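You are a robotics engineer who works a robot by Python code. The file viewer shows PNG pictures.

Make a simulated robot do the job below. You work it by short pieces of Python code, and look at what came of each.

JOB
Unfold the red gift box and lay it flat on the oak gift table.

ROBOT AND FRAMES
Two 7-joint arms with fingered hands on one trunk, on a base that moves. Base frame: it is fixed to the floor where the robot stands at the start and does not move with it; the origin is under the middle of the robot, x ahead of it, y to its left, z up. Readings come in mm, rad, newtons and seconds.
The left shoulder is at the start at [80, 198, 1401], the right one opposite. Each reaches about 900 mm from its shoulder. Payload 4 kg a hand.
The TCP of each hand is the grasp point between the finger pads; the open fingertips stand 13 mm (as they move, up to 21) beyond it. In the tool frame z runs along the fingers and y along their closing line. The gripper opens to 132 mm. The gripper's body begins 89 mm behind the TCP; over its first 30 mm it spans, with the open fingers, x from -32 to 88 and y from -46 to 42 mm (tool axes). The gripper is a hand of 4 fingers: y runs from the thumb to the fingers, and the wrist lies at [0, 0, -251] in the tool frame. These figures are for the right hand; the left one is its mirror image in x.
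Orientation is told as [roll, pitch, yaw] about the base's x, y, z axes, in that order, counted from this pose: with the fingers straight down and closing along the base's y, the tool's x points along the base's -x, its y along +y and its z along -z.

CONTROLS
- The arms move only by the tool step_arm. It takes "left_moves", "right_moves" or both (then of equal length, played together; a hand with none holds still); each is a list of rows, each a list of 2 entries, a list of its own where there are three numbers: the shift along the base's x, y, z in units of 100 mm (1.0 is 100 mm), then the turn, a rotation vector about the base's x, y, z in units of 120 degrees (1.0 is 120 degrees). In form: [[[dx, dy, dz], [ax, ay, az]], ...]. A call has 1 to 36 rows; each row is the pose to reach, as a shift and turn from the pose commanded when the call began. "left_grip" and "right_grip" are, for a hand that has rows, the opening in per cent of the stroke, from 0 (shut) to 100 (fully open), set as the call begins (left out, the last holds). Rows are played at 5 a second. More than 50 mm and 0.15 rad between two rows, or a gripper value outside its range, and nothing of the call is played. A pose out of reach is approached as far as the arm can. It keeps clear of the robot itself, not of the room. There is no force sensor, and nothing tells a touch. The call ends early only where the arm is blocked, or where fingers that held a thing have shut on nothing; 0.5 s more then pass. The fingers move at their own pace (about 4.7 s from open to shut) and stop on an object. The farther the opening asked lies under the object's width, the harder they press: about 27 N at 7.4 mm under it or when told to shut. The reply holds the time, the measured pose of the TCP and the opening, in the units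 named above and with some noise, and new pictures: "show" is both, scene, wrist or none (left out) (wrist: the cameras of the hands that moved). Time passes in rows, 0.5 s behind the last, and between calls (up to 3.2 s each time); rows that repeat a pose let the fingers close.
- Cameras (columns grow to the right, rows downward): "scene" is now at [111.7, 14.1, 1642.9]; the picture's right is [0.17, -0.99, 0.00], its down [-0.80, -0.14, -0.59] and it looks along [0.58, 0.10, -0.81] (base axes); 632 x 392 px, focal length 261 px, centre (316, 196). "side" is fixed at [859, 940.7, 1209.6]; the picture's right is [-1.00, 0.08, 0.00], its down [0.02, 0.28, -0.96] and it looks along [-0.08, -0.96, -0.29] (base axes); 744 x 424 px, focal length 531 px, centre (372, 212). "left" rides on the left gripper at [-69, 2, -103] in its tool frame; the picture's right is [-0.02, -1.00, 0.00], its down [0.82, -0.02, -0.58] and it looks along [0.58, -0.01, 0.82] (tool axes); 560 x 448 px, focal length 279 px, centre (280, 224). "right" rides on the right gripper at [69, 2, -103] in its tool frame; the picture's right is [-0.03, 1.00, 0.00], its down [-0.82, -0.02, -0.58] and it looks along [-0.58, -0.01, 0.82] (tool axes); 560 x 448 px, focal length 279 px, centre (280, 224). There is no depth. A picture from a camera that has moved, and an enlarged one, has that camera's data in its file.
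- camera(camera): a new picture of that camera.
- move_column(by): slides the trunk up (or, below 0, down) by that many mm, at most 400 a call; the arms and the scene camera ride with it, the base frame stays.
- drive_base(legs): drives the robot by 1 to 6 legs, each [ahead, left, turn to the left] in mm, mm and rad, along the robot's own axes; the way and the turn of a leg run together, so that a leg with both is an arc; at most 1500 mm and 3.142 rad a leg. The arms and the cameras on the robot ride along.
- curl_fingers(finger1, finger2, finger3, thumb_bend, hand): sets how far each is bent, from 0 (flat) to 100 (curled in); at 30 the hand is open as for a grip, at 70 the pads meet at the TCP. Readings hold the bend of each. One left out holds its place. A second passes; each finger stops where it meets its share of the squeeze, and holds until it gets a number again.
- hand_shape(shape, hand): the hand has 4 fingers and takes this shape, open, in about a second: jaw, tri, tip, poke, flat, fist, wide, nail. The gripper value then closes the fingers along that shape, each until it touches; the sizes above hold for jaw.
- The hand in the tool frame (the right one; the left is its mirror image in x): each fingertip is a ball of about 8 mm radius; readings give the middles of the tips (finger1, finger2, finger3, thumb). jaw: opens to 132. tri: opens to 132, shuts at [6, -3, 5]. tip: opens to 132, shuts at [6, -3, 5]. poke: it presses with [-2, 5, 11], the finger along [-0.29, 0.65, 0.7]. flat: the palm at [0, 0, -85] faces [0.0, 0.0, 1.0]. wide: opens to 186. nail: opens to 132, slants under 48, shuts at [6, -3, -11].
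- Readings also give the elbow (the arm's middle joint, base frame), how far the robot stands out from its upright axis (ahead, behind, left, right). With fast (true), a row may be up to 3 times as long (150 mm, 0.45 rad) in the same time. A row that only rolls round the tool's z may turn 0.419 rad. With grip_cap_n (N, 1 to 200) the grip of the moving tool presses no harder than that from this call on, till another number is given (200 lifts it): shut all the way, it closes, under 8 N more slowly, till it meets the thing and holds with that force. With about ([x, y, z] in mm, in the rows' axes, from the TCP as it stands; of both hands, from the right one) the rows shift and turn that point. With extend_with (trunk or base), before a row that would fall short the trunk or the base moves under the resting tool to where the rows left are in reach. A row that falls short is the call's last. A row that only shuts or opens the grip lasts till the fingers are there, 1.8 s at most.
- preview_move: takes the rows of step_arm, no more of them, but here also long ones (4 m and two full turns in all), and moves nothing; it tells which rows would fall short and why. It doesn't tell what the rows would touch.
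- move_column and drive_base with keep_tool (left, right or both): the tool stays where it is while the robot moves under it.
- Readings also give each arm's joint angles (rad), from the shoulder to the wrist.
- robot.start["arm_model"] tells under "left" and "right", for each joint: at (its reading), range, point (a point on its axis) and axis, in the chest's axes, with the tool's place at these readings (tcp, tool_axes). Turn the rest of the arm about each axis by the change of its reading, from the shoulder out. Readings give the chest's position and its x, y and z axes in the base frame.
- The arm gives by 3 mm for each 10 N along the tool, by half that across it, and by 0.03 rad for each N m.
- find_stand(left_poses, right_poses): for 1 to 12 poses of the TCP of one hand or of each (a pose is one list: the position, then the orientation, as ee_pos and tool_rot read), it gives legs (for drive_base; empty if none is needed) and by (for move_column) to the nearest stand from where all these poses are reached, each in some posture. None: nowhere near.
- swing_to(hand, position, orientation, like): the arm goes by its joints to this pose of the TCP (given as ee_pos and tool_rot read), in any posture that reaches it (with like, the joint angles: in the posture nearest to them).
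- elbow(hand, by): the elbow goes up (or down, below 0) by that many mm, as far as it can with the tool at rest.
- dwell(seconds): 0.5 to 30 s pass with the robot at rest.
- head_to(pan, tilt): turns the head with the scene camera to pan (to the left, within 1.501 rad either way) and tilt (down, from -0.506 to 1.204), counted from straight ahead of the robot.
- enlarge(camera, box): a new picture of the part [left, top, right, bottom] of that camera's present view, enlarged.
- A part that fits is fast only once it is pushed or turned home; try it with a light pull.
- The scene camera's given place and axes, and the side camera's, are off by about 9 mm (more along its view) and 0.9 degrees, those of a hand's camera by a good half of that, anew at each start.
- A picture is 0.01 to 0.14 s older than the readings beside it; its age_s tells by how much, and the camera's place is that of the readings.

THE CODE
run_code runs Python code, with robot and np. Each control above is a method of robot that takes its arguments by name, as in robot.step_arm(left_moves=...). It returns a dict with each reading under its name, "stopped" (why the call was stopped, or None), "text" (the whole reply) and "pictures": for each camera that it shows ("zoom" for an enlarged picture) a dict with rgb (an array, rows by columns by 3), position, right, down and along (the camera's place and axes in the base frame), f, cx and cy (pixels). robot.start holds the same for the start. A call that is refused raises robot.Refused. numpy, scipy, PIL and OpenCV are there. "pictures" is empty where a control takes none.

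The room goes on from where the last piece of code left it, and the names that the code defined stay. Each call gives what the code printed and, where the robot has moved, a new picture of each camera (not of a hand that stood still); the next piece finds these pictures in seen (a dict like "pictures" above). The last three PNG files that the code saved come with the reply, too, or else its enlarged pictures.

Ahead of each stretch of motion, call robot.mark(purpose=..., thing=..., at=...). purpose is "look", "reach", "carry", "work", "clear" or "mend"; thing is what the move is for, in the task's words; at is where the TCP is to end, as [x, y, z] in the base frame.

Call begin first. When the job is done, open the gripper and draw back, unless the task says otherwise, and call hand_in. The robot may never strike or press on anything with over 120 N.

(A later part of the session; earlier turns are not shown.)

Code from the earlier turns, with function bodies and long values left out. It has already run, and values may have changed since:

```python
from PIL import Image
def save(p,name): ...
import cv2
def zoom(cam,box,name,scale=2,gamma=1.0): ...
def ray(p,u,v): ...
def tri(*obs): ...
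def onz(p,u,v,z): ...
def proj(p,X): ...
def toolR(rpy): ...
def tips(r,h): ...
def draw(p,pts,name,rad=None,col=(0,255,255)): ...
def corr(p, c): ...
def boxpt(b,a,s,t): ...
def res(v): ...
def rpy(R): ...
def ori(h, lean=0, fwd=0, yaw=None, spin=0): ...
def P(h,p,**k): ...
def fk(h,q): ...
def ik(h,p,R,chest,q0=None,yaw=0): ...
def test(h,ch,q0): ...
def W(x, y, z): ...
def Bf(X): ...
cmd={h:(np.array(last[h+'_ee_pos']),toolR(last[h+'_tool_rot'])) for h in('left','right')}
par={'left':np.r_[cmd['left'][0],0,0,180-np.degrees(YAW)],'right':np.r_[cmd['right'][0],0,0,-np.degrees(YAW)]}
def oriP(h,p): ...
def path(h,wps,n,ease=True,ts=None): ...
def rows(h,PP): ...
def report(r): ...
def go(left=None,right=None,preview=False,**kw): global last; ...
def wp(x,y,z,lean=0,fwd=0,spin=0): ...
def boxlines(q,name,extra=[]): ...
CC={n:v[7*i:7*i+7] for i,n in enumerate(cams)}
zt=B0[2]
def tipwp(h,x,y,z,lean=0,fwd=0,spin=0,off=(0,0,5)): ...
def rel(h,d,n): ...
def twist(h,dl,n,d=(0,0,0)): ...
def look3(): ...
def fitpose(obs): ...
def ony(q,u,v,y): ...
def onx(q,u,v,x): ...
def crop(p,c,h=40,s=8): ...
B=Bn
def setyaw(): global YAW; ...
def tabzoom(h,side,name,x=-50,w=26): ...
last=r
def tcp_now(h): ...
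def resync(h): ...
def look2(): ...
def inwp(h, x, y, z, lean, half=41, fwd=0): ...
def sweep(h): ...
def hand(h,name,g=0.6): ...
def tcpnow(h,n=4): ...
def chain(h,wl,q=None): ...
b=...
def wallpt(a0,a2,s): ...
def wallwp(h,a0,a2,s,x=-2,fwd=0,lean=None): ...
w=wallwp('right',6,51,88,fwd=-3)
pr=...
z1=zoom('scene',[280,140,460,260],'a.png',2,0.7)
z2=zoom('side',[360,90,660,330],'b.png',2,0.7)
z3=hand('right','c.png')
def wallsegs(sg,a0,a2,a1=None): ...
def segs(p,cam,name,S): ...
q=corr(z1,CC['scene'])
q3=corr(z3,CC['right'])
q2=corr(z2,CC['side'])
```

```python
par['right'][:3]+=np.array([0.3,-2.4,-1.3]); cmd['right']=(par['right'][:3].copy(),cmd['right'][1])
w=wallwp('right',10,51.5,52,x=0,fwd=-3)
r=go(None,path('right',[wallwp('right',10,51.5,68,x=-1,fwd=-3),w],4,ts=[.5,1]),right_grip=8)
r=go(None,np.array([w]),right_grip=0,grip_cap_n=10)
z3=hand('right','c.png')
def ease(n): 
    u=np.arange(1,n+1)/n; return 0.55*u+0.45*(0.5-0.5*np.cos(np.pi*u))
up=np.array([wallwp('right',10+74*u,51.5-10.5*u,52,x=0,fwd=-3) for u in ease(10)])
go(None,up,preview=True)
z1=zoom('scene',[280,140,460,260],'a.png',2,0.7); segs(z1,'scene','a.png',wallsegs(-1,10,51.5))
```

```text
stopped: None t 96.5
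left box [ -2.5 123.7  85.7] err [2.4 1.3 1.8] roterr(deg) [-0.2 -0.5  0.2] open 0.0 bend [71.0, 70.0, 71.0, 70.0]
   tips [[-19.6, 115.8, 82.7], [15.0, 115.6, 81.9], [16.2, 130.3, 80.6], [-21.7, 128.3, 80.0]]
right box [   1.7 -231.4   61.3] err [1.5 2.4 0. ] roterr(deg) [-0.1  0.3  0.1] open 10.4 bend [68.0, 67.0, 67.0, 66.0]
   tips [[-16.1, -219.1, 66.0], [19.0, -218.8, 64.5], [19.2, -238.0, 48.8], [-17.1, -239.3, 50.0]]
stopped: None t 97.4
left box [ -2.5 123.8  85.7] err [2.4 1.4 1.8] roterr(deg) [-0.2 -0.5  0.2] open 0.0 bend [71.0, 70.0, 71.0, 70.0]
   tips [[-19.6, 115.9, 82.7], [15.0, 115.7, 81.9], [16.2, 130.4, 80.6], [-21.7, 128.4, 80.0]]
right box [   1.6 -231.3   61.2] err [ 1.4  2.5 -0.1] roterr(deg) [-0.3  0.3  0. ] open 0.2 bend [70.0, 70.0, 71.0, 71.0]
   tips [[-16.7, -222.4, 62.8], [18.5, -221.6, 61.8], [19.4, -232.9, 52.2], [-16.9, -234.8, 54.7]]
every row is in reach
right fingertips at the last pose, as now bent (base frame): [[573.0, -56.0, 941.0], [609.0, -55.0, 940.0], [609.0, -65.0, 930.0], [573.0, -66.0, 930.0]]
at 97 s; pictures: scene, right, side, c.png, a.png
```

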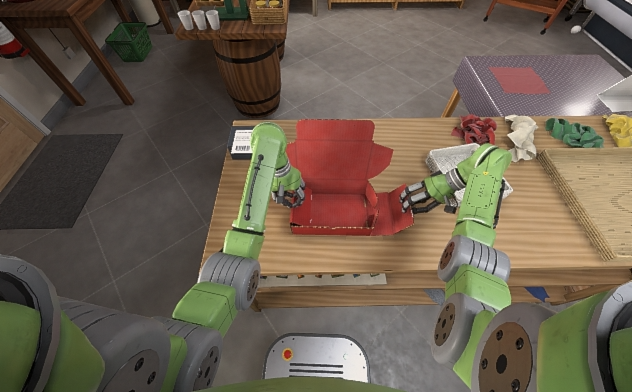

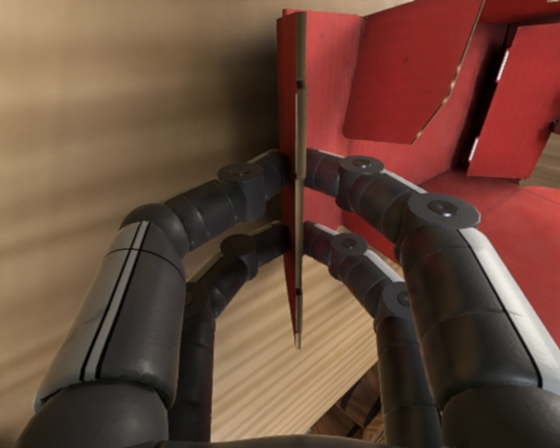

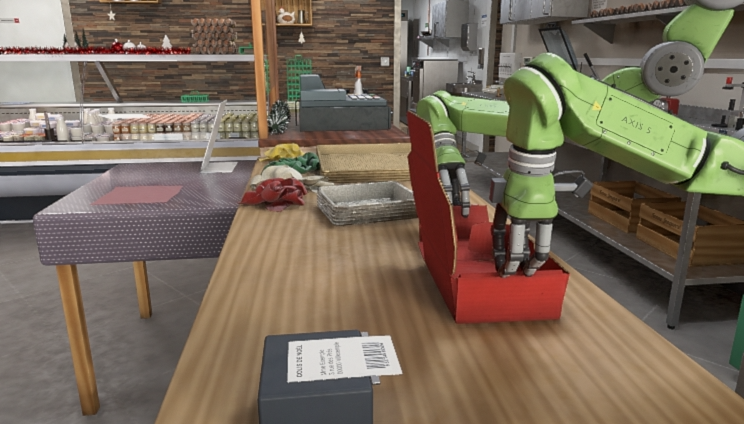

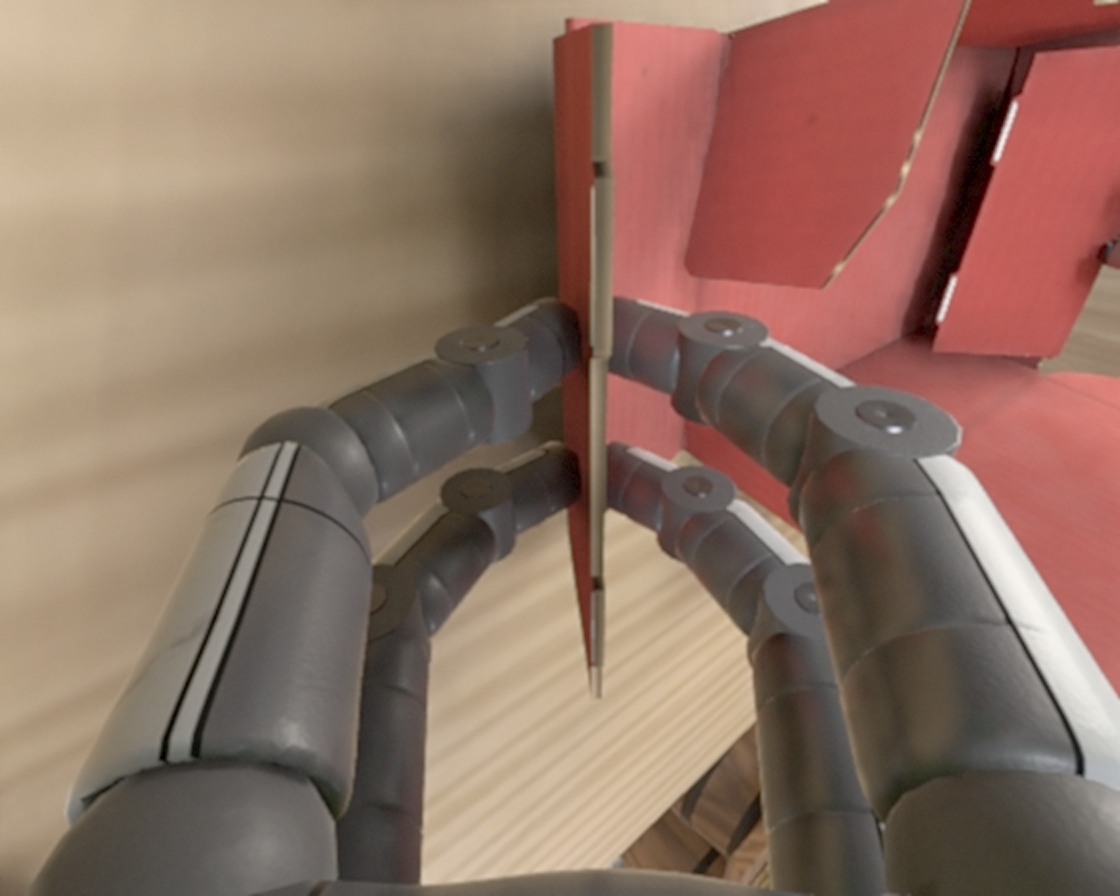

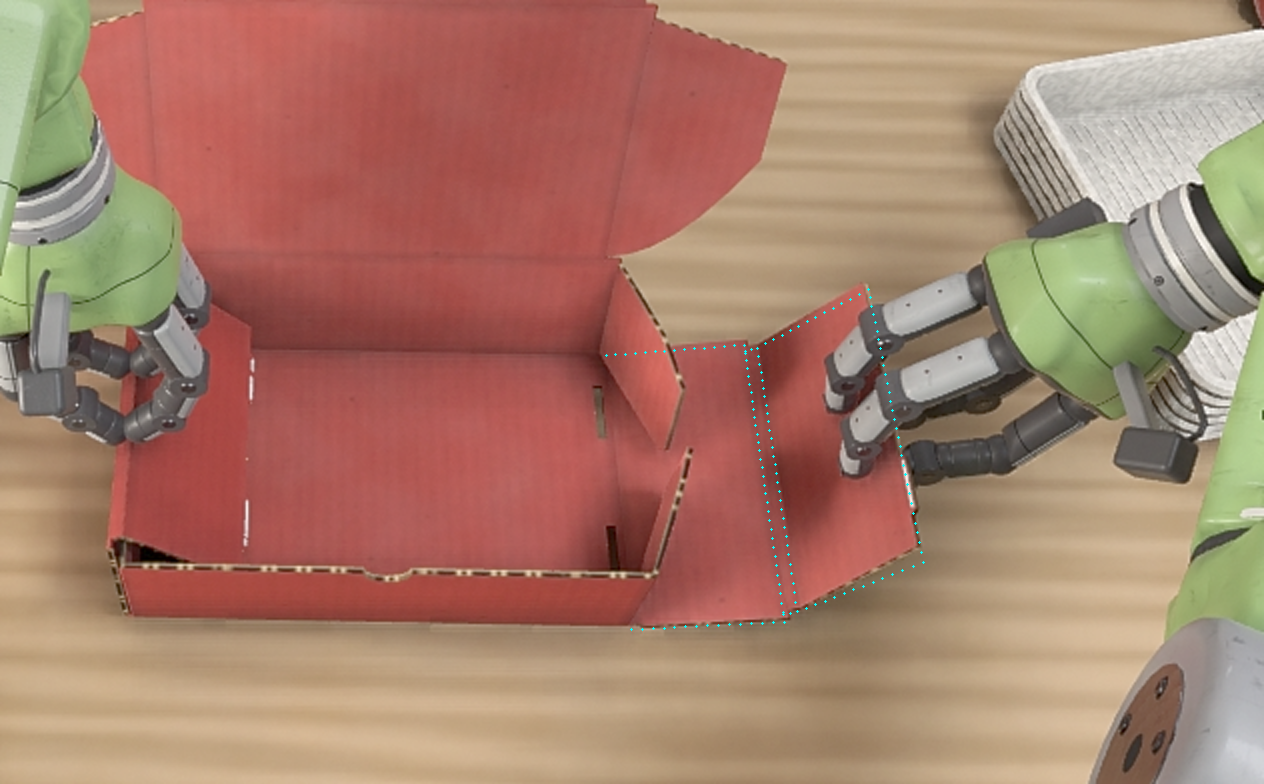

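```python
par['right'][:3]+=np.array([0.8,2.3,0.3]); cmd['right']=(par['right'][:3].copy(),cmd['right'][1])
def ww(a0,a2): return wallwp('right',a0,a2,52,x=0.8,fwd=-3,lean=94-a2)
print(Bf(ww(9,55.5)[:3]),Bf(par['right'][:3]))
up=np.array([ww(9+74*u,55.5-14.5*u) for u in ease(11)])
go(None,up,preview=True)
t=robot.preview_move(right_moves=rows('right',up))['text']
if t.startswith('every row'):
    robot.mark(purpose='work',thing='right side wall of the red gift box (bend its top crease back)',at=[float(v) for v in up[-1][:3]])
    r=go(None,up)
    z3=hand('right','c.png'); z2=zoom('side',[360,90,660,330],'b.png',2,0.7)
    z1=zoom('scene',[280,140,460,260],'a.png',2,0.7); segs(z1,'scene','a.png',wallsegs(-1,83,41))
```

```text
[   1.  -231.    62.4] [   1.  -231.5   61.6]
every row is in reach
right fingertips at the last pose, as now bent (base frame): [[573.0, -60.0, 941.0], [609.0, -59.0, 940.0], [609.0, -68.0, 930.0], [573.0, -69.0, 929.0]]
stopped: None t 100.2
left box [ -2.9 123.7  86. ] err [2.  1.3 2.1] roterr(deg) [ 0.  -0.5  0.2] open 0.0 bend [71.0, 71.0, 70.0, 70.0]
   tips [[-20.3, 118.4, 83.9], [15.5, 118.7, 81.8], [15.2, 130.5, 80.2], [-22.1, 128.4, 80.3]]
right box [  -1.1 -178.9  118.5] err [-2.2 -2.1  3.2] roterr(deg) [-0.4 -0.2 -0. ] open 1.2 bend [69.0, 69.0, 71.0, 71.0]
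   tips [[-19.2, -169.5, 122.1], [16.5, -168.4, 122.2], [16.7, -178.2, 109.5], [-19.3, -179.5, 112.5]]
at 100 s; pictures: scene, right, side, c.png, b.png, a.png
```

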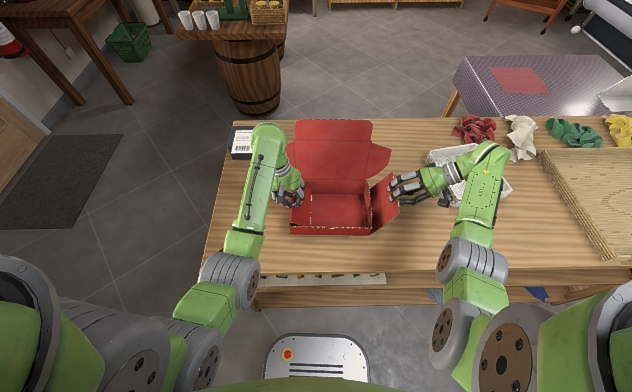

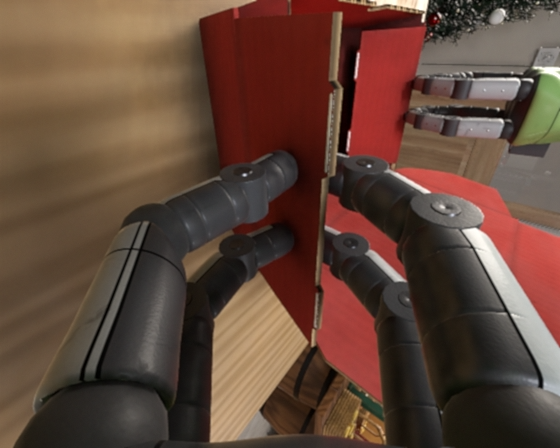

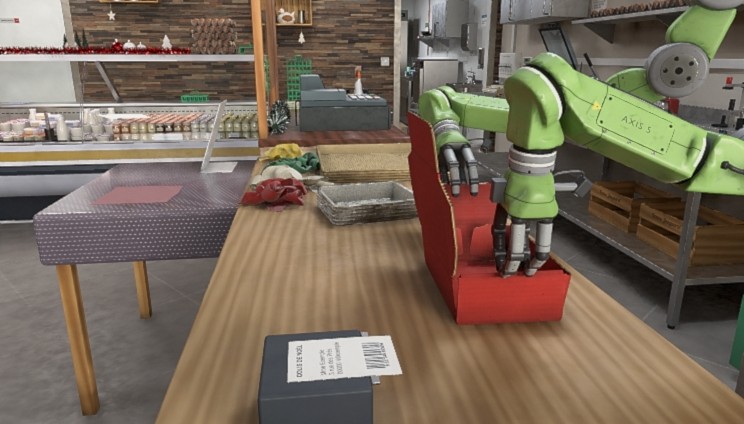

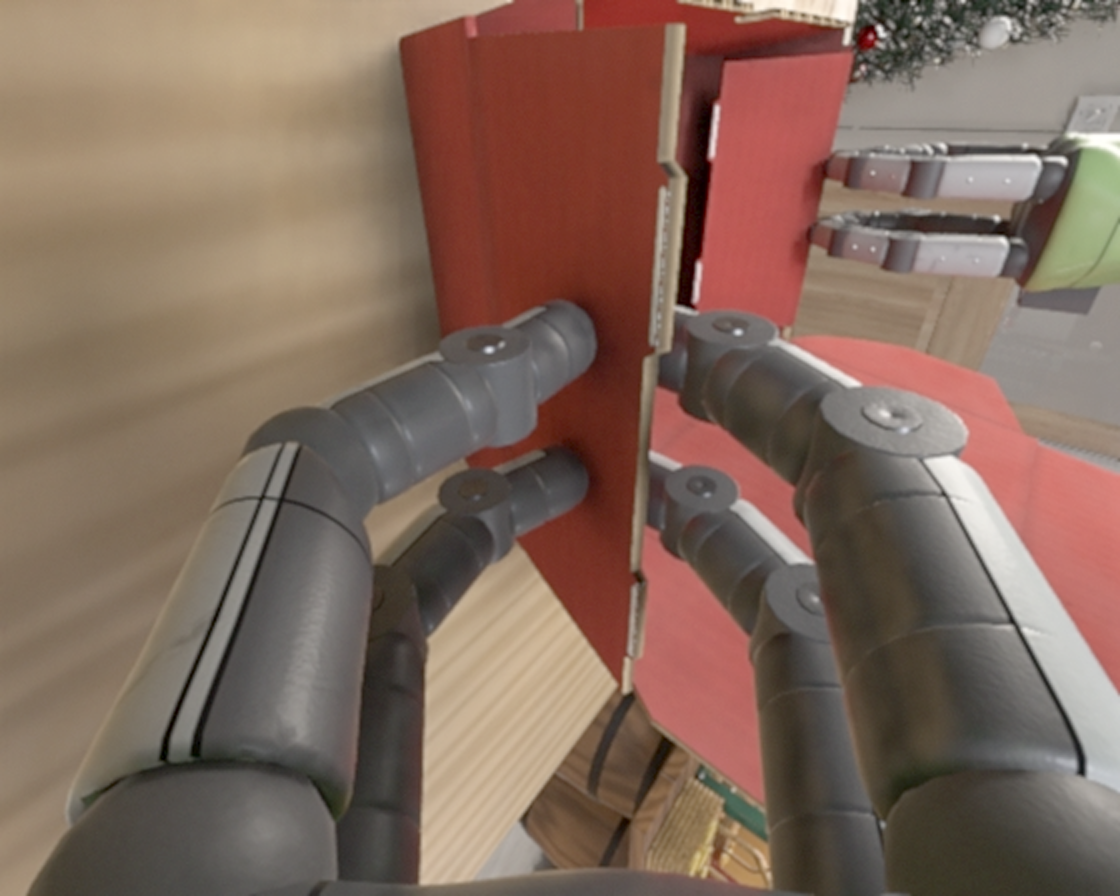

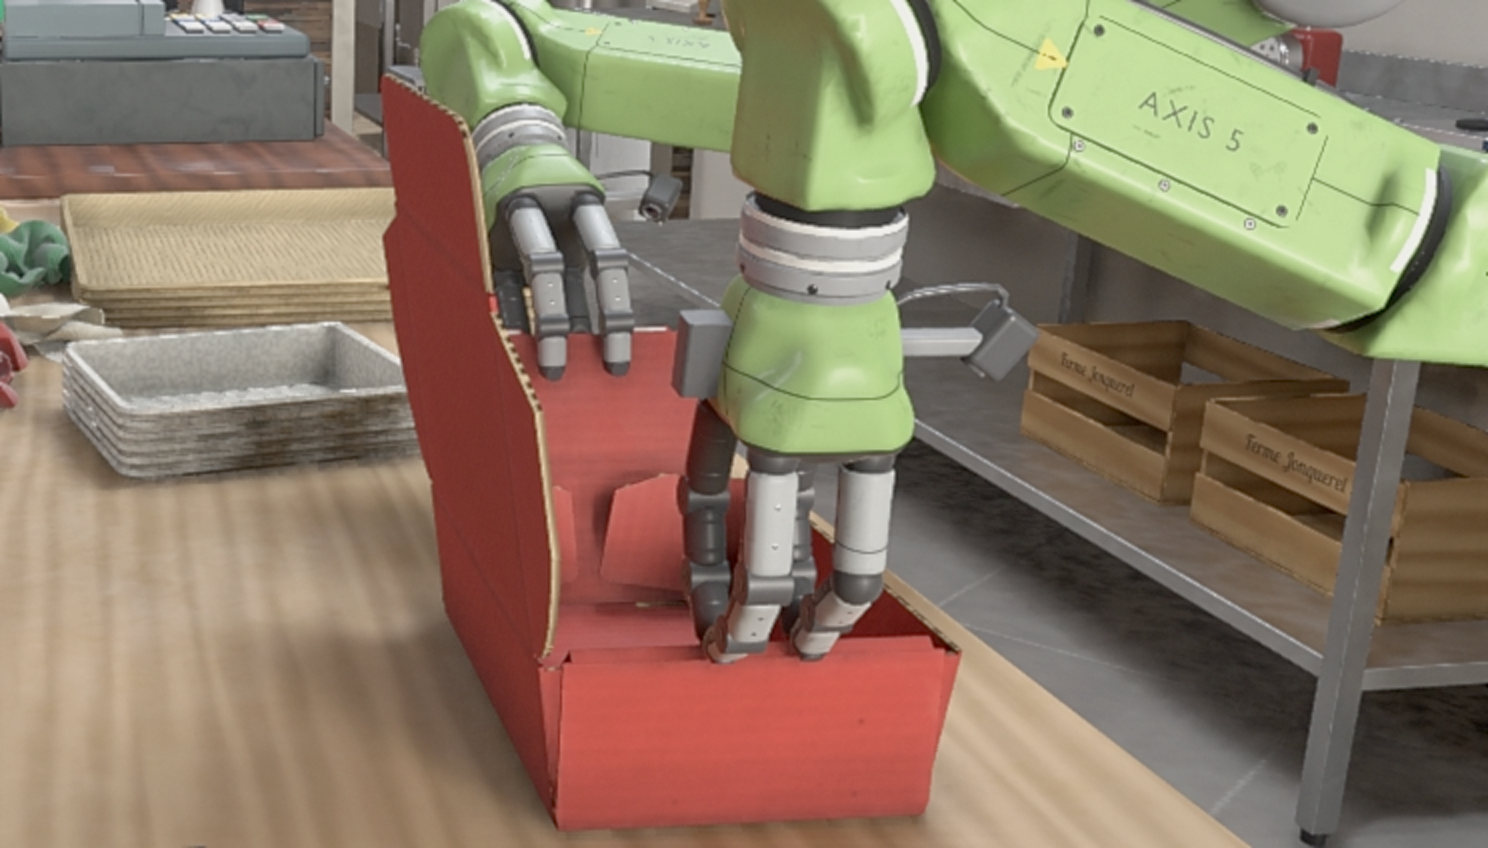

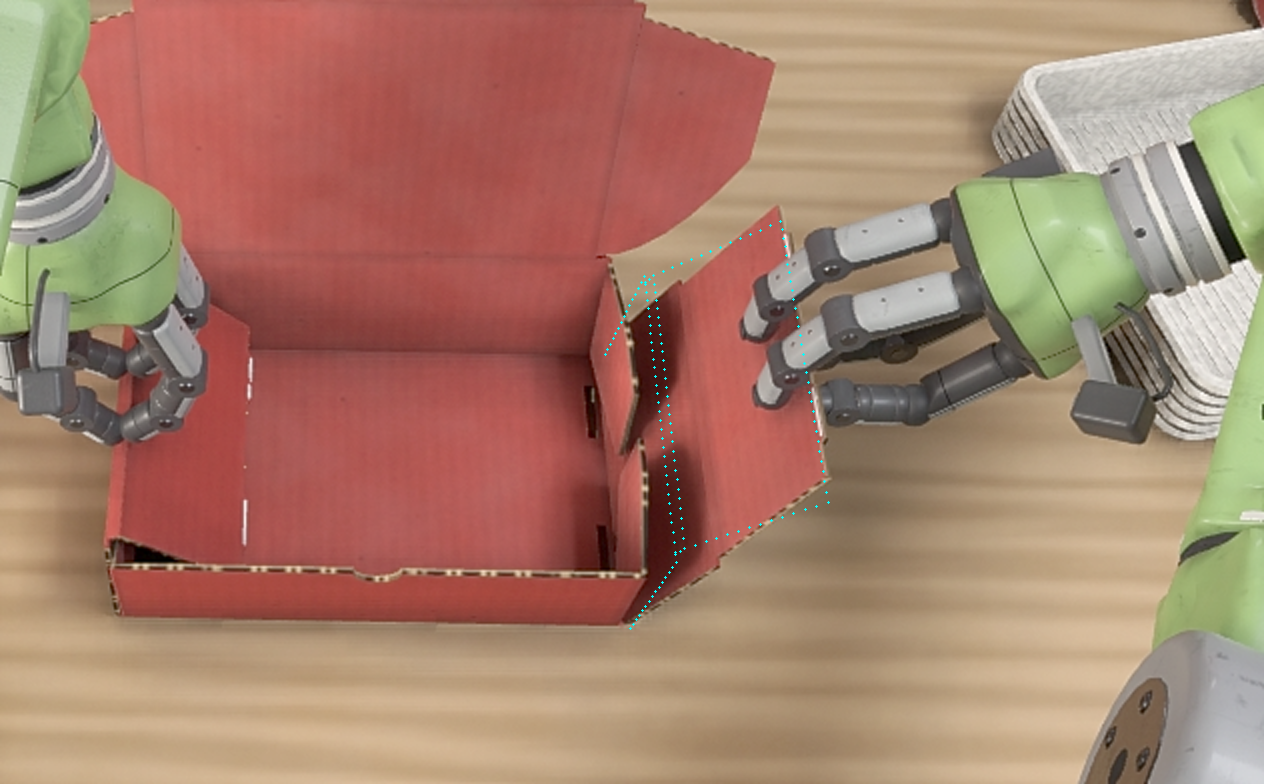

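```python
zs=zoom('scene',[362,200,410,232],'a.png',2,0.7)
zs2=zoom('right',[190,0,350,128],'b.png',2,0.6)
q=corr(z1,CC['scene']); q3=corr(z3,CC['right'])
for nm,o in [('near tip',[(q,828,480),(q3,676,25)]),('far tip',[(q,779,206),(q3,628,693)]),('outer near',[(q,719,567),(q3,470,18)]),('hinge near',[(q,628,624),(q3,401,41)])]:
    X,e=tri(*o); print(nm,Bf(X),e)
print(last['text'])
```

```text
near tip [ -71.4 -183.2  136.1] [0.8, 0.8]
far tip [  76.2 -183.2  136.2] [1.2, 1.2]
outer near [ -78.3 -151.8   65.5] [0.1, 0.1]
hinge near [ -78.4 -121.2    2. ] [0.1, 0.1]
time_s: 100.2
left_ee_pos: [588.4, 232.5, 908.1]
left_tool_rot: [0.139, 0.008, -3.134]
left_opening: 0.0
left_shape: jaw
left_bend: [71.0, 71.0, 70.0, 70.0]
left_fingertips: [[-17.5, 4.9, 2.7], [18.3, 4.5, 5.0], [18.1, -7.4, 5.0], [-19.3, -5.5, 4.8]]
left_joint angles: [-0.164, 0.098, 0.644, 1.241, 1.157, -2.532, -0.333]
left_elbow: [292.6, 314.9, 1071.1]
right_ee_pos: [590.5, -70.1, 940.6]
right_tool_rot: [0.919, 0.028, 0.042]
right_opening: 1.2
right_shape: jaw
right_bend: [69.0, 69.0, 71.0, 71.0]
right_fingertips: [[17.8, 8.6, 6.2], [-17.9, 9.2, 5.2], [-18.1, -6.8, 5.1], [18.0, -5.1, 4.1]]
right_joint angles: [0.435, 0.312, 0.564, 0.805, 2.833, 2.758, 0.178]
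right_elbow: [327.8, -138.9, 1096.3]
right joints allow a turn about the tool's z of: [2.793, -3.142]
trunk travel left (down, up): [-744.0, 96.0]
robot x, y, heading: [63.0, 144.0, -0.001]
stands out: [598.0, 275.0, 275.0, 478.0]
chest position: [62.0, 144.0, 1335.5]
chest axes: [[1.0, -0.0018, -0.001], [0.0018, 1.0, 0.0012], [0.001, -0.0012, 1.0]]
head pan, tilt: [0.03, 0.998]
at 100 s; pictures: a.png, b.png
```

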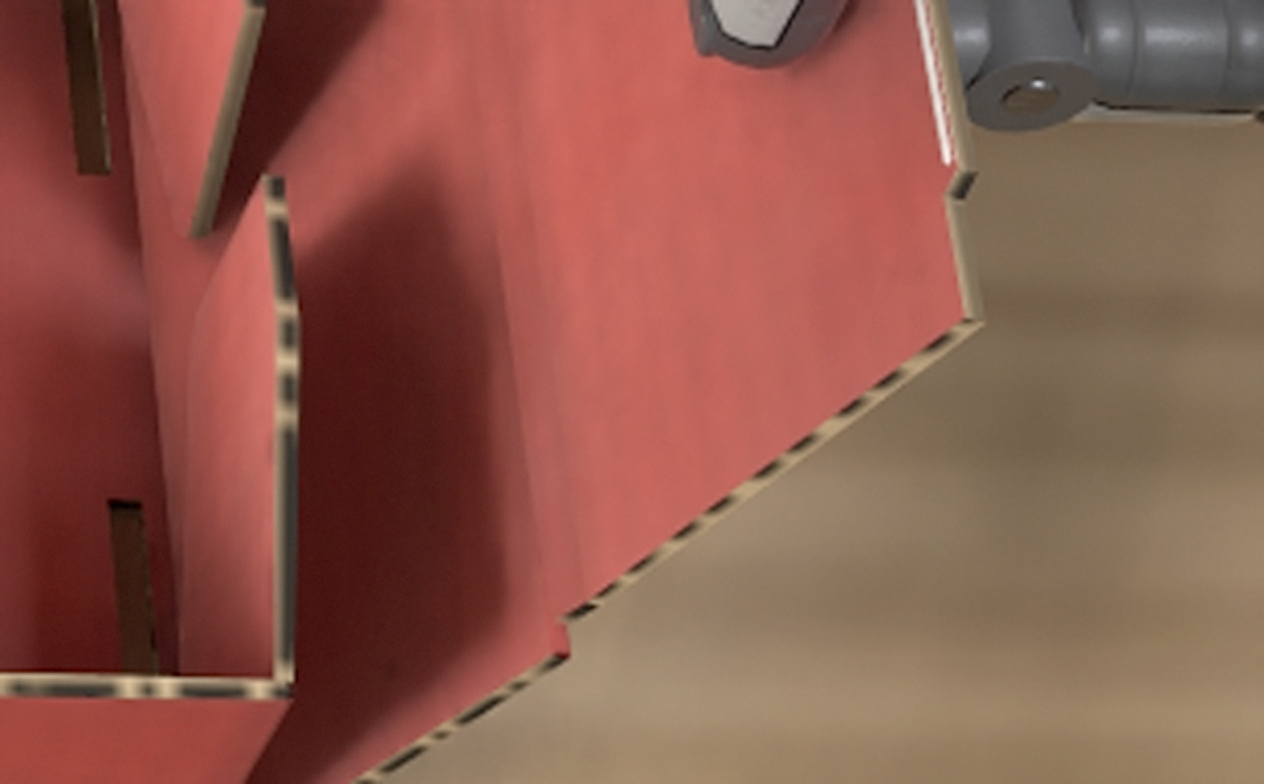

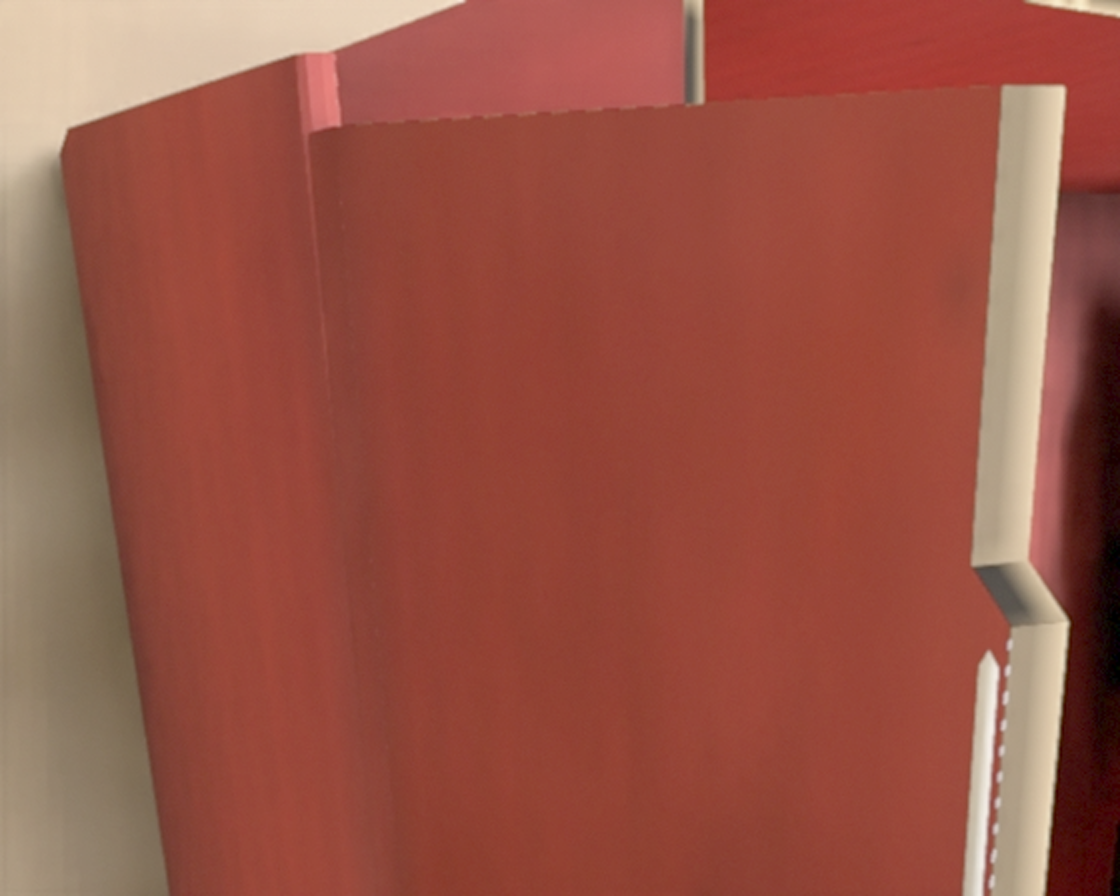

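```python
m=Bf(par['right'][:3]+oriP('right',par['right'])@[0,0,4.5]); print(m,tcpnow('right',8),Bf(par['right'][:3]))
for L,F in[(58,-3),(58,-8),(62,-8),(62,-14),(68,-12)]:
    w=tipwp('right',m[0],m[1]+3,m[2]-6,L,F,0,off=(0,0,4.5))
    print(L,F,robot.preview_move(right_moves=rows('right',path('right',[w],5)))['text'][:200])
```

```text
[   0.8 -173.2  112.6] [  -0.9 -180.   119. ] [   1.  -176.8  115.3]
58 -3 every row is in reach
right fingertips at the last pose, as now bent (base frame): [[573.0, -56.0, 936.0], [609.0, -56.0, 935.0], [609.0, -64.0, 923.0], [573.0, -66.0, 925.0]]
58 -8 every row is in reach
right fingertips at the last pose, as now bent (base frame): [[573.0, -58.0, 937.0], [609.0, -54.0, 935.0], [609.0, -63.0, 922.0], [573.0, -67.0, 926.0]]
62 -8 every row is in reach
right fingertips at the last pose, as now bent (base frame): [[573.0, -58.0, 937.0], [609.0, -55.0, 935.0], [609.0, -63.0, 922.0], [573.0, -67.0, 926.0]]
62 -14 every row is in reach
right fingertips at the last pose, as now bent (base frame): [[573.0, -60.0, 938.0], [608.0, -53.0, 934.0], [608.0, -61.0, 921.0], [574.0, -68.0, 926.0]]
68 -12 every row is in reach
right fingertips at the last pose, as now bent (base frame): [[573.0, -60.0, 938.0], [608.0, -54.0, 935.0], [609.0, -61.0, 922.0], [573.0, -68.0, 926.0]]
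at 100 s; pictures: scene, side
```

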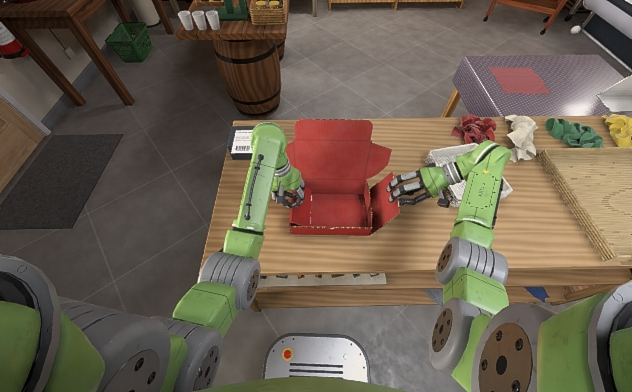

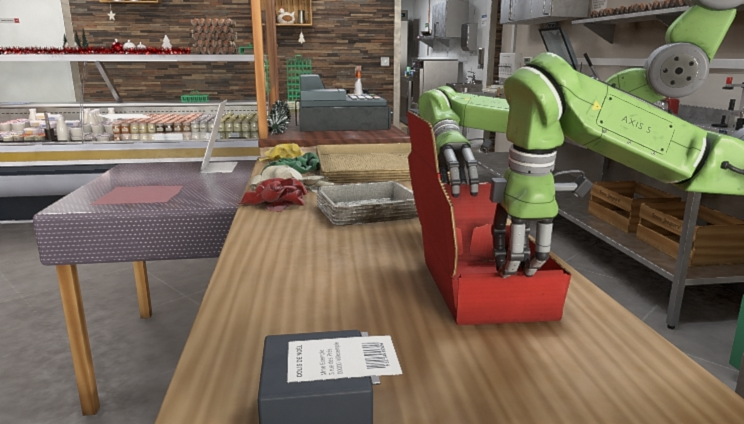

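```python
r=go(None,np.array([par['right']]),right_grip=0,grip_cap_n=200)
zs=zoom('scene',[362,200,410,232],'a.png',2,0.7)
zs2=zoom('right',[190,0,350,128],'b.png',2,0.6)
z1=zoom('scene',[280,140,460,260],'c.png',2,0.7); z3=hand('right','d.png'); zs=zoom('scene',[362,200,410,232],'a.png',2,0.7)
```

```text
stopped: None t 101.0
left box [ -2.9 123.8  86. ] err [2.  1.4 2.1] roterr(deg) [-0.1 -0.3  0.2] open 0.0 bend [71.0, 71.0, 70.0, 70.0]
   tips [[-20.3, 118.5, 83.9], [15.3, 116.5, 82.5], [15.2, 130.6, 80.1], [-22.2, 128.5, 80.4]]
right box [   1.  -178.   116.5] err [-0.1 -1.2  1.2] roterr(deg) [-0.2 -0.1  0.3] open 1.2 bend [70.0, 71.0, 72.0, 71.0]
   tips [[-17.1, -170.4, 120.1], [18.4, -169.9, 119.3], [19.1, -178.2, 109.8], [-17.2, -178.7, 110.5]]
at 101 s; pictures: scene, side, c.png, d.png, a.png
```

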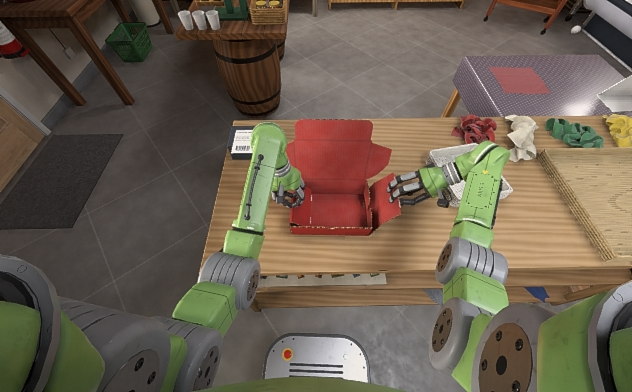

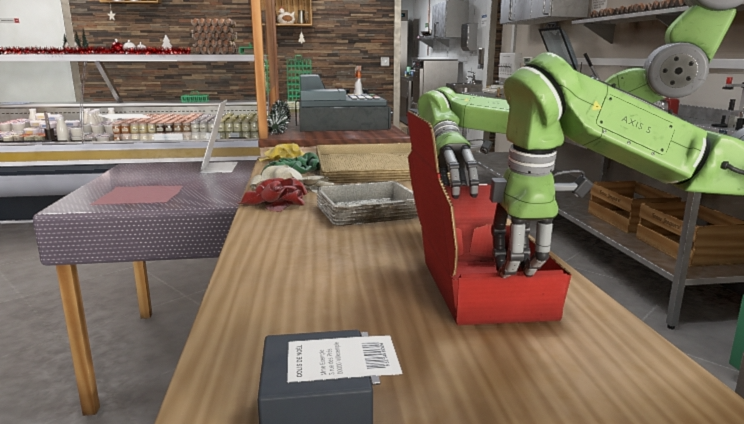

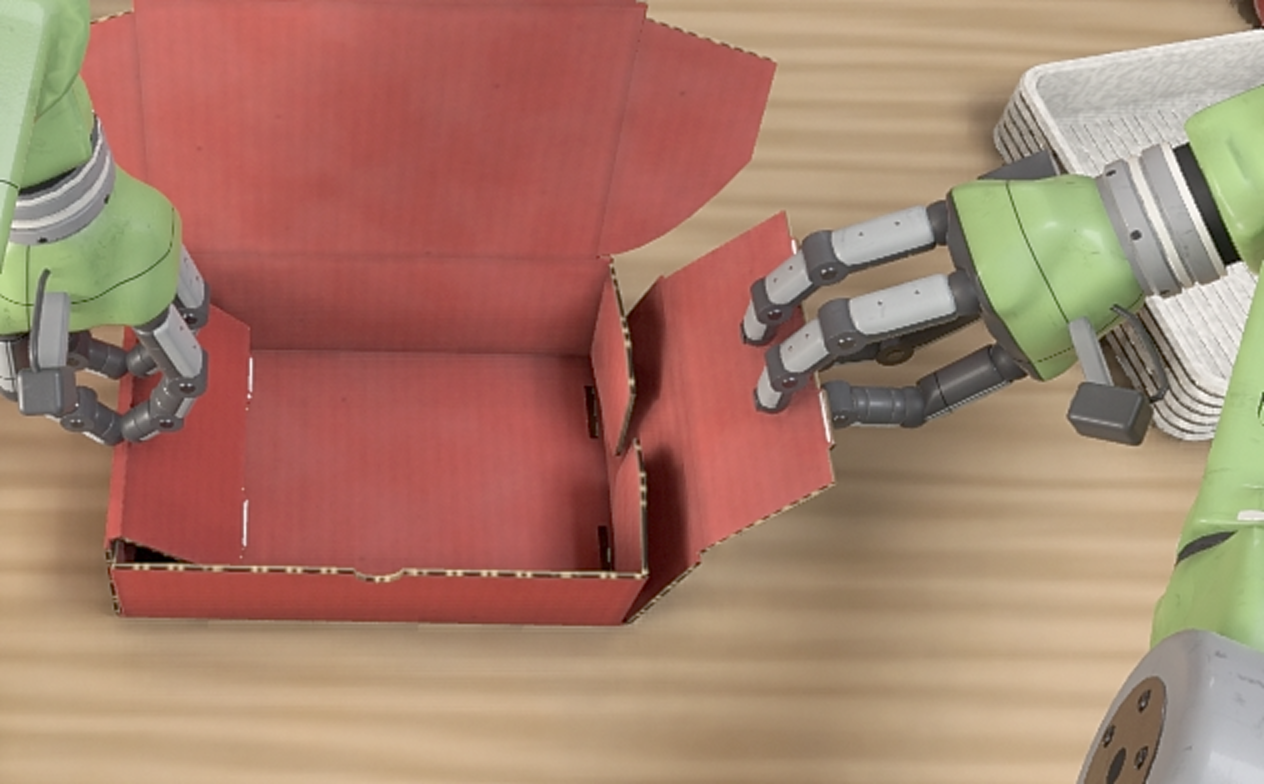

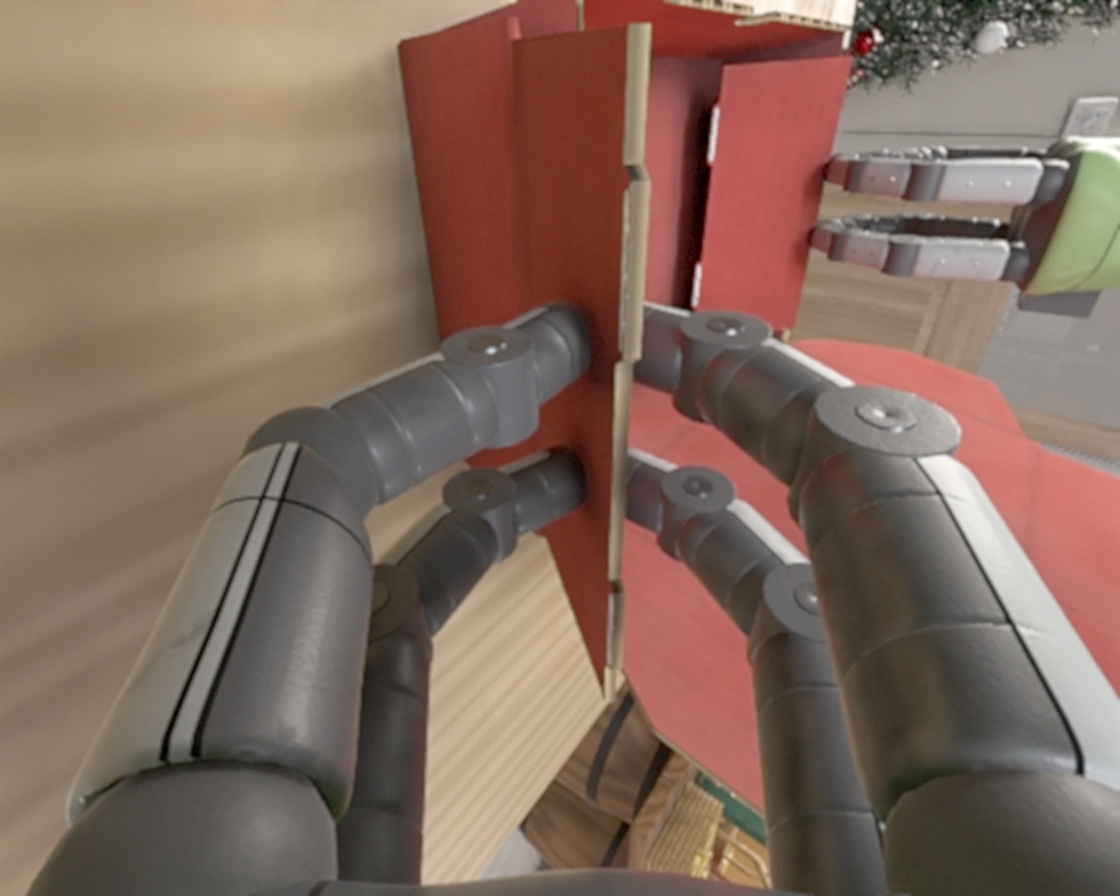

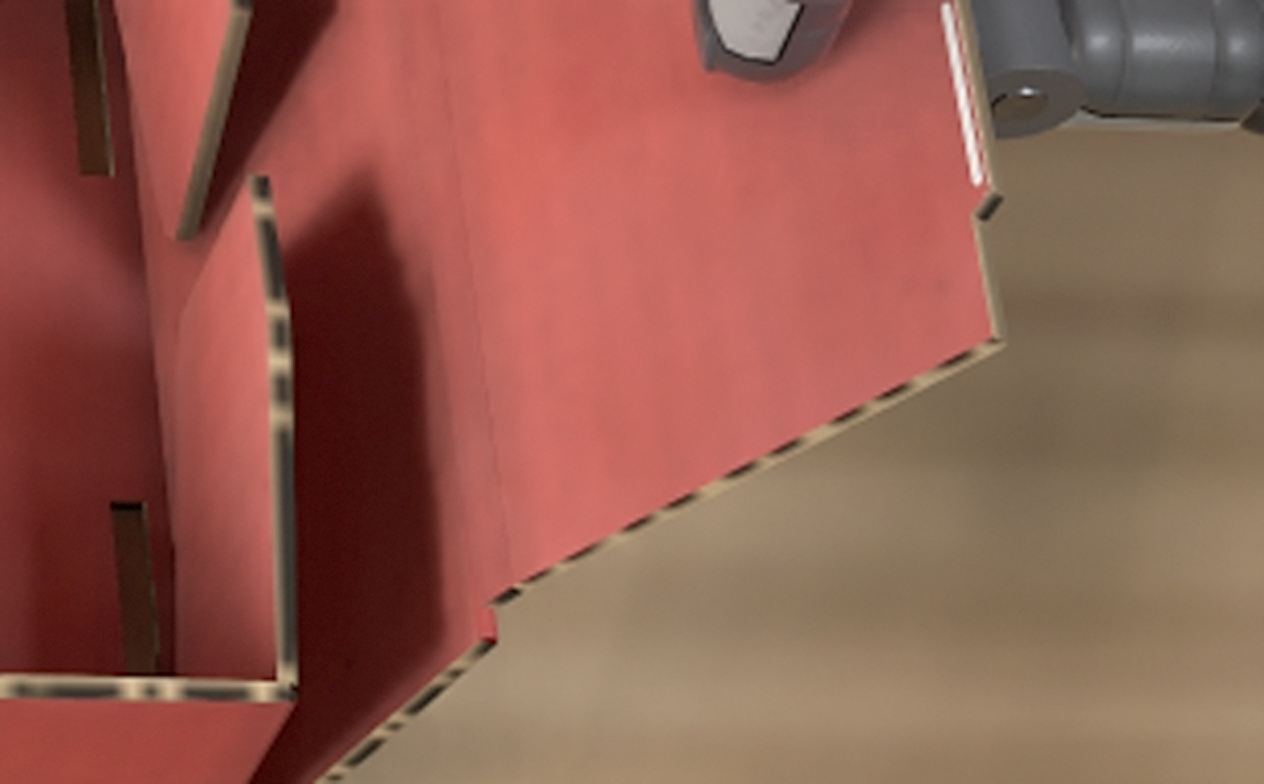

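```python
def meas(obs):
    P=[]
    for o in obs:
        X,e=tri(*o); P.append(Bf(X)); print(Bf(X),e)
    P=np.array(P); d=np.diff(P,axis=0); print('angles',np.degrees(np.arctan2(d[:,2],np.abs(P[1:,1])-np.abs(P[:-1,1]))),'len',np.hypot(d[:,1],d[:,2]))
q=corr(z1,CC['scene']); q3=corr(z3,CC['right'])
meas([[(q,628,624),(q3,400,45)],[(q,698,563),(q3,512,18)],[(q,834,485),(q3,639,25)]])
w=tipwp('right',m[0],m[1]+1,m[2]-5,59,-4,0,off=(0,0,4.5))
r=go(None,path('right',[w],4))
z1=zoom('scene',[280,140,460,260],'c.png',2,0.7); z3=hand('right','d.png'); zs=zoom('scene',[362,200,410,232],'a.png',2,0.7)
```

```text
[ -77.6 -120.4    2.6] [0.7, 0.7]
[ -78.3 -140.8   70.2] [0.5, 0.5]
[ -70.8 -186.1  132.4] [1.4, 1.4]
angles [73.3 53.9] len [70.6 77. ]
stopped: None t 102.1
left box [ -2.8 123.9  86. ] err [2.1 1.5 2.1] roterr(deg) [-0.1 -0.3  0.1] open 0.0 bend [71.0, 71.0, 70.0, 70.0]
   tips [[-20.2, 118.6, 83.9], [15.4, 116.6, 82.5], [15.4, 130.6, 80.1], [-22.0, 128.6, 80.4]]
right box [  -0.5 -176.6  111.7] err [-1.6 -0.6  1.8] roterr(deg) [0.3 0.1 0. ] open 1.5 bend [71.0, 71.0, 72.0, 71.0]
   tips [[-18.4, -170.6, 116.1], [16.9, -168.7, 115.1], [17.5, -175.9, 104.7], [-18.8, -176.8, 105.9]]
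at 102 s; pictures: scene, right, side, c.png, d.png, a.png
```

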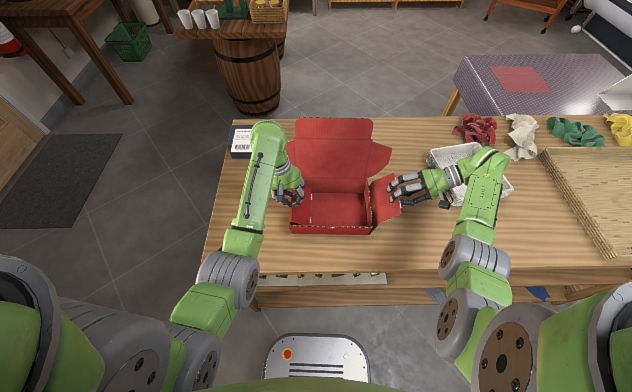

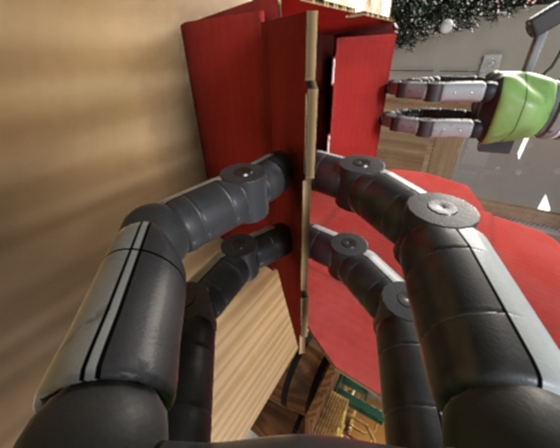

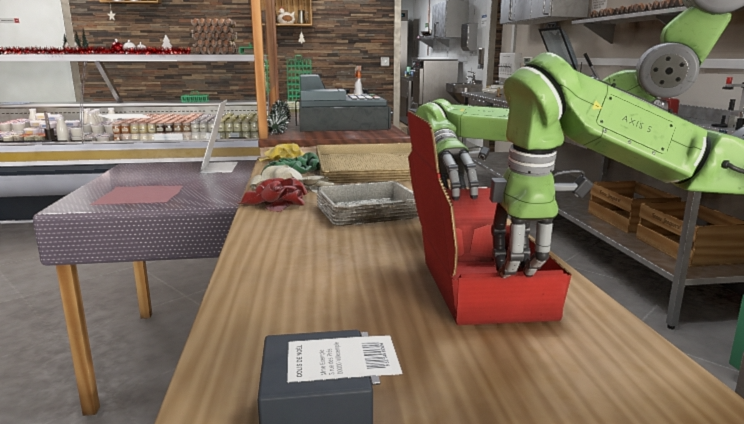

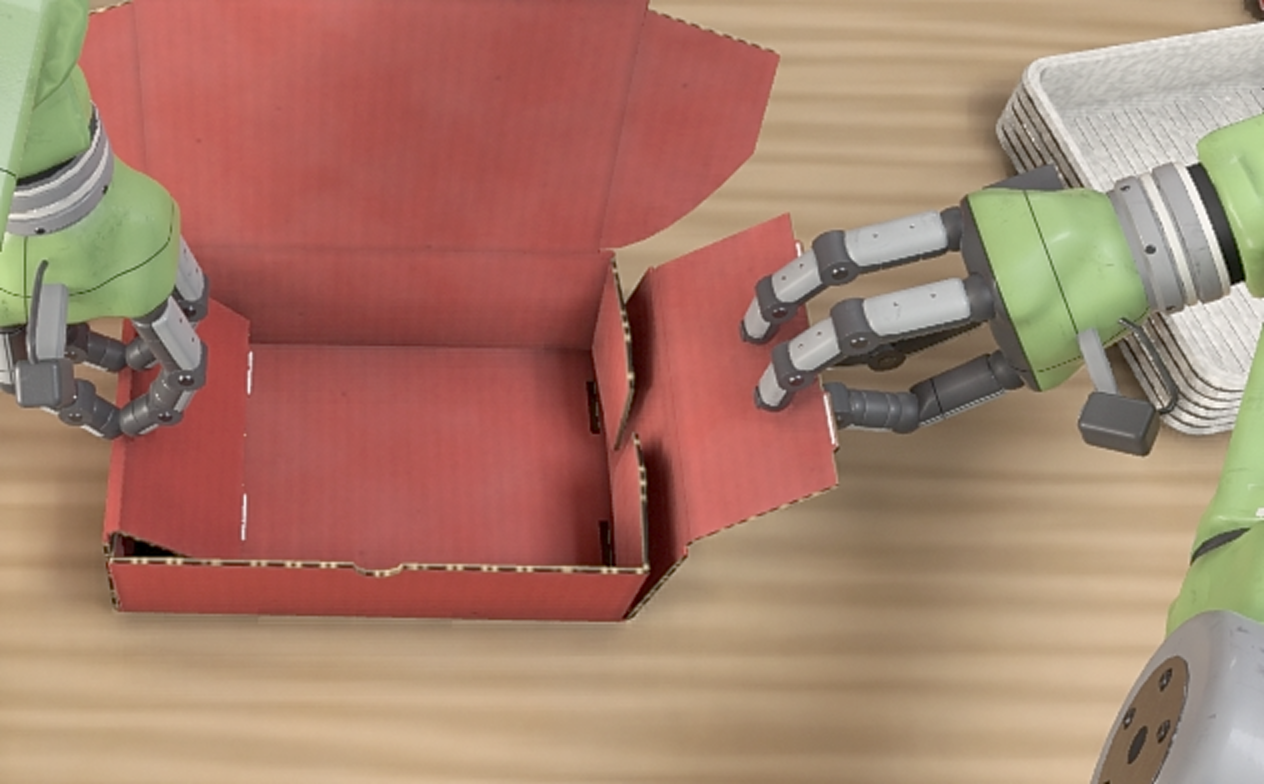

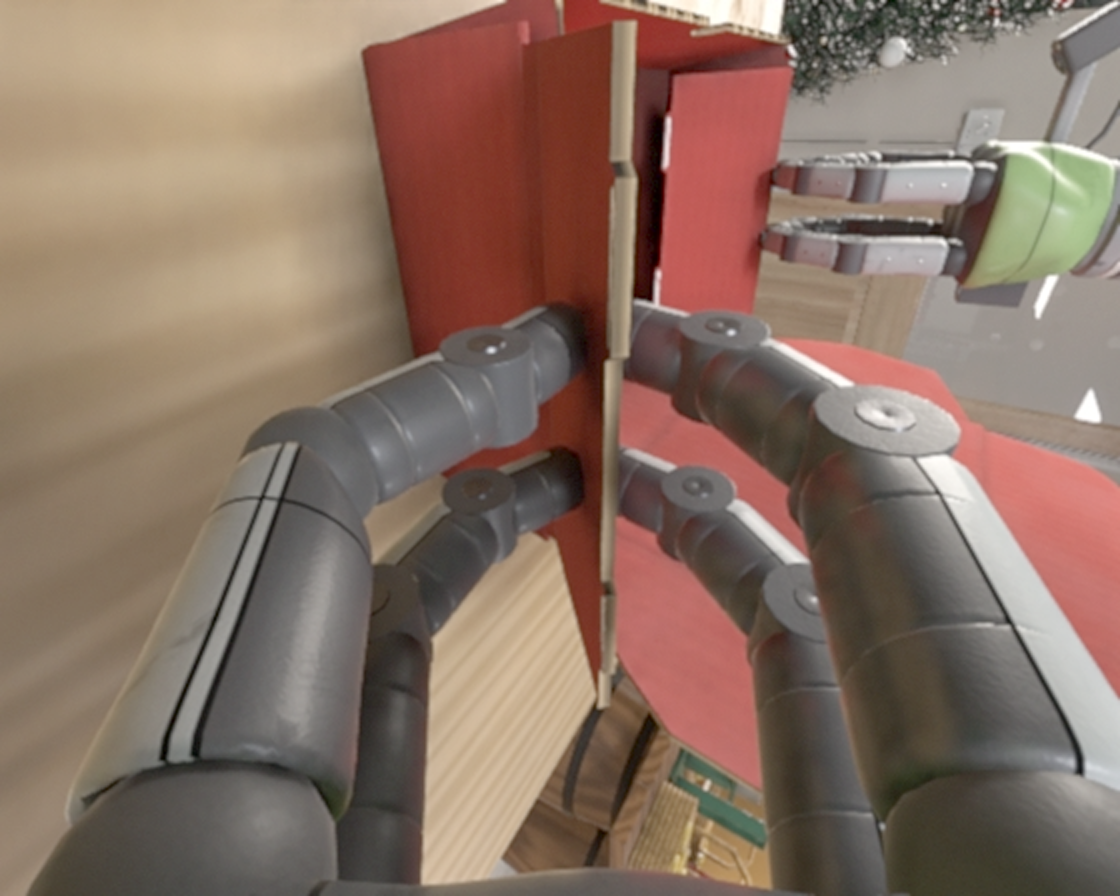

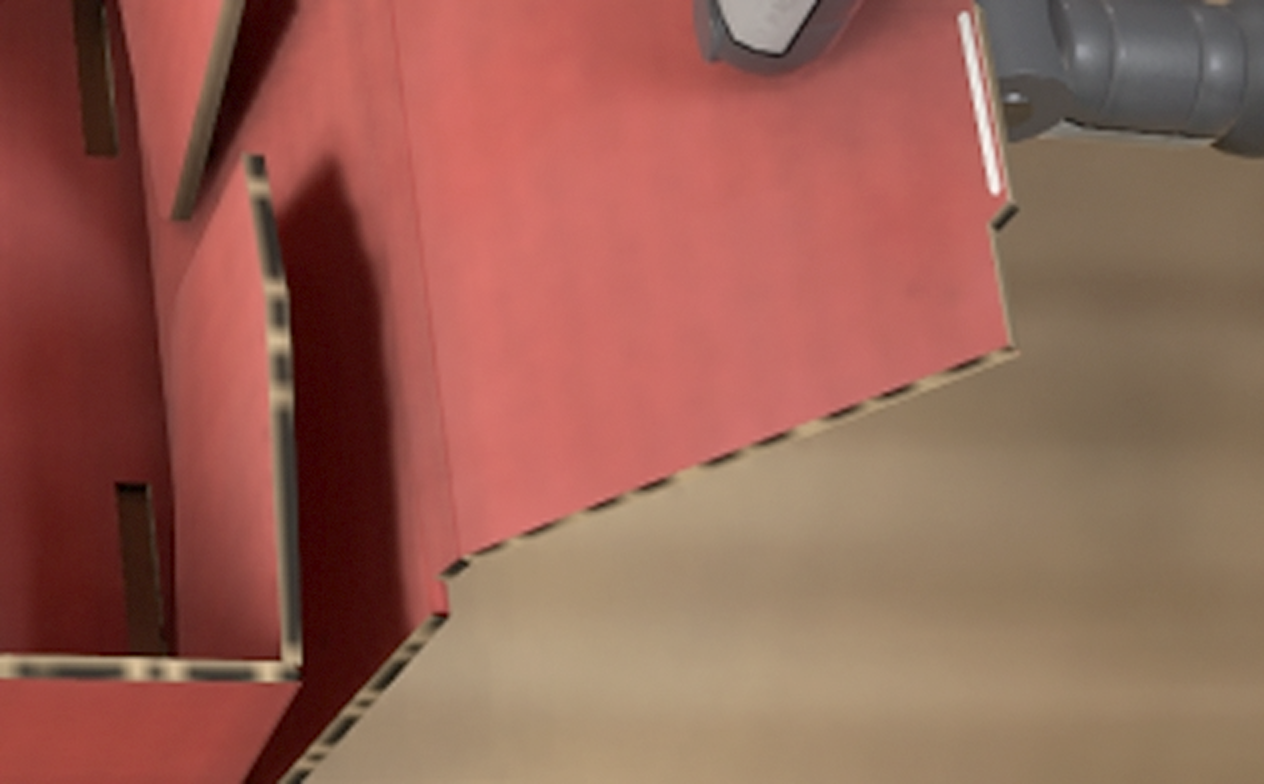

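```python
q=corr(z1,CC['scene']); q3=corr(z3,CC['right'])
meas([[(q,629,619),(q3,364,50)],[(q,687,555),(q3,525,21)],[(q,837,486),(q3,624,21)]])
print(Bf(tips(last,'right')).mean(0))
```

```text
[ -78.3 -120.2    2.7] [0.2, 0.2]
[ -79.4 -134.1   73.5] [0.3, 0.3]
[ -71.6 -187.9  125.8] [0.7, 0.7]
angles [78.9 44.2] len [72.2 74.9]
[  -0.7 -173.   110.5]
at 102 s; pictures: none, as the robot has not moved
```

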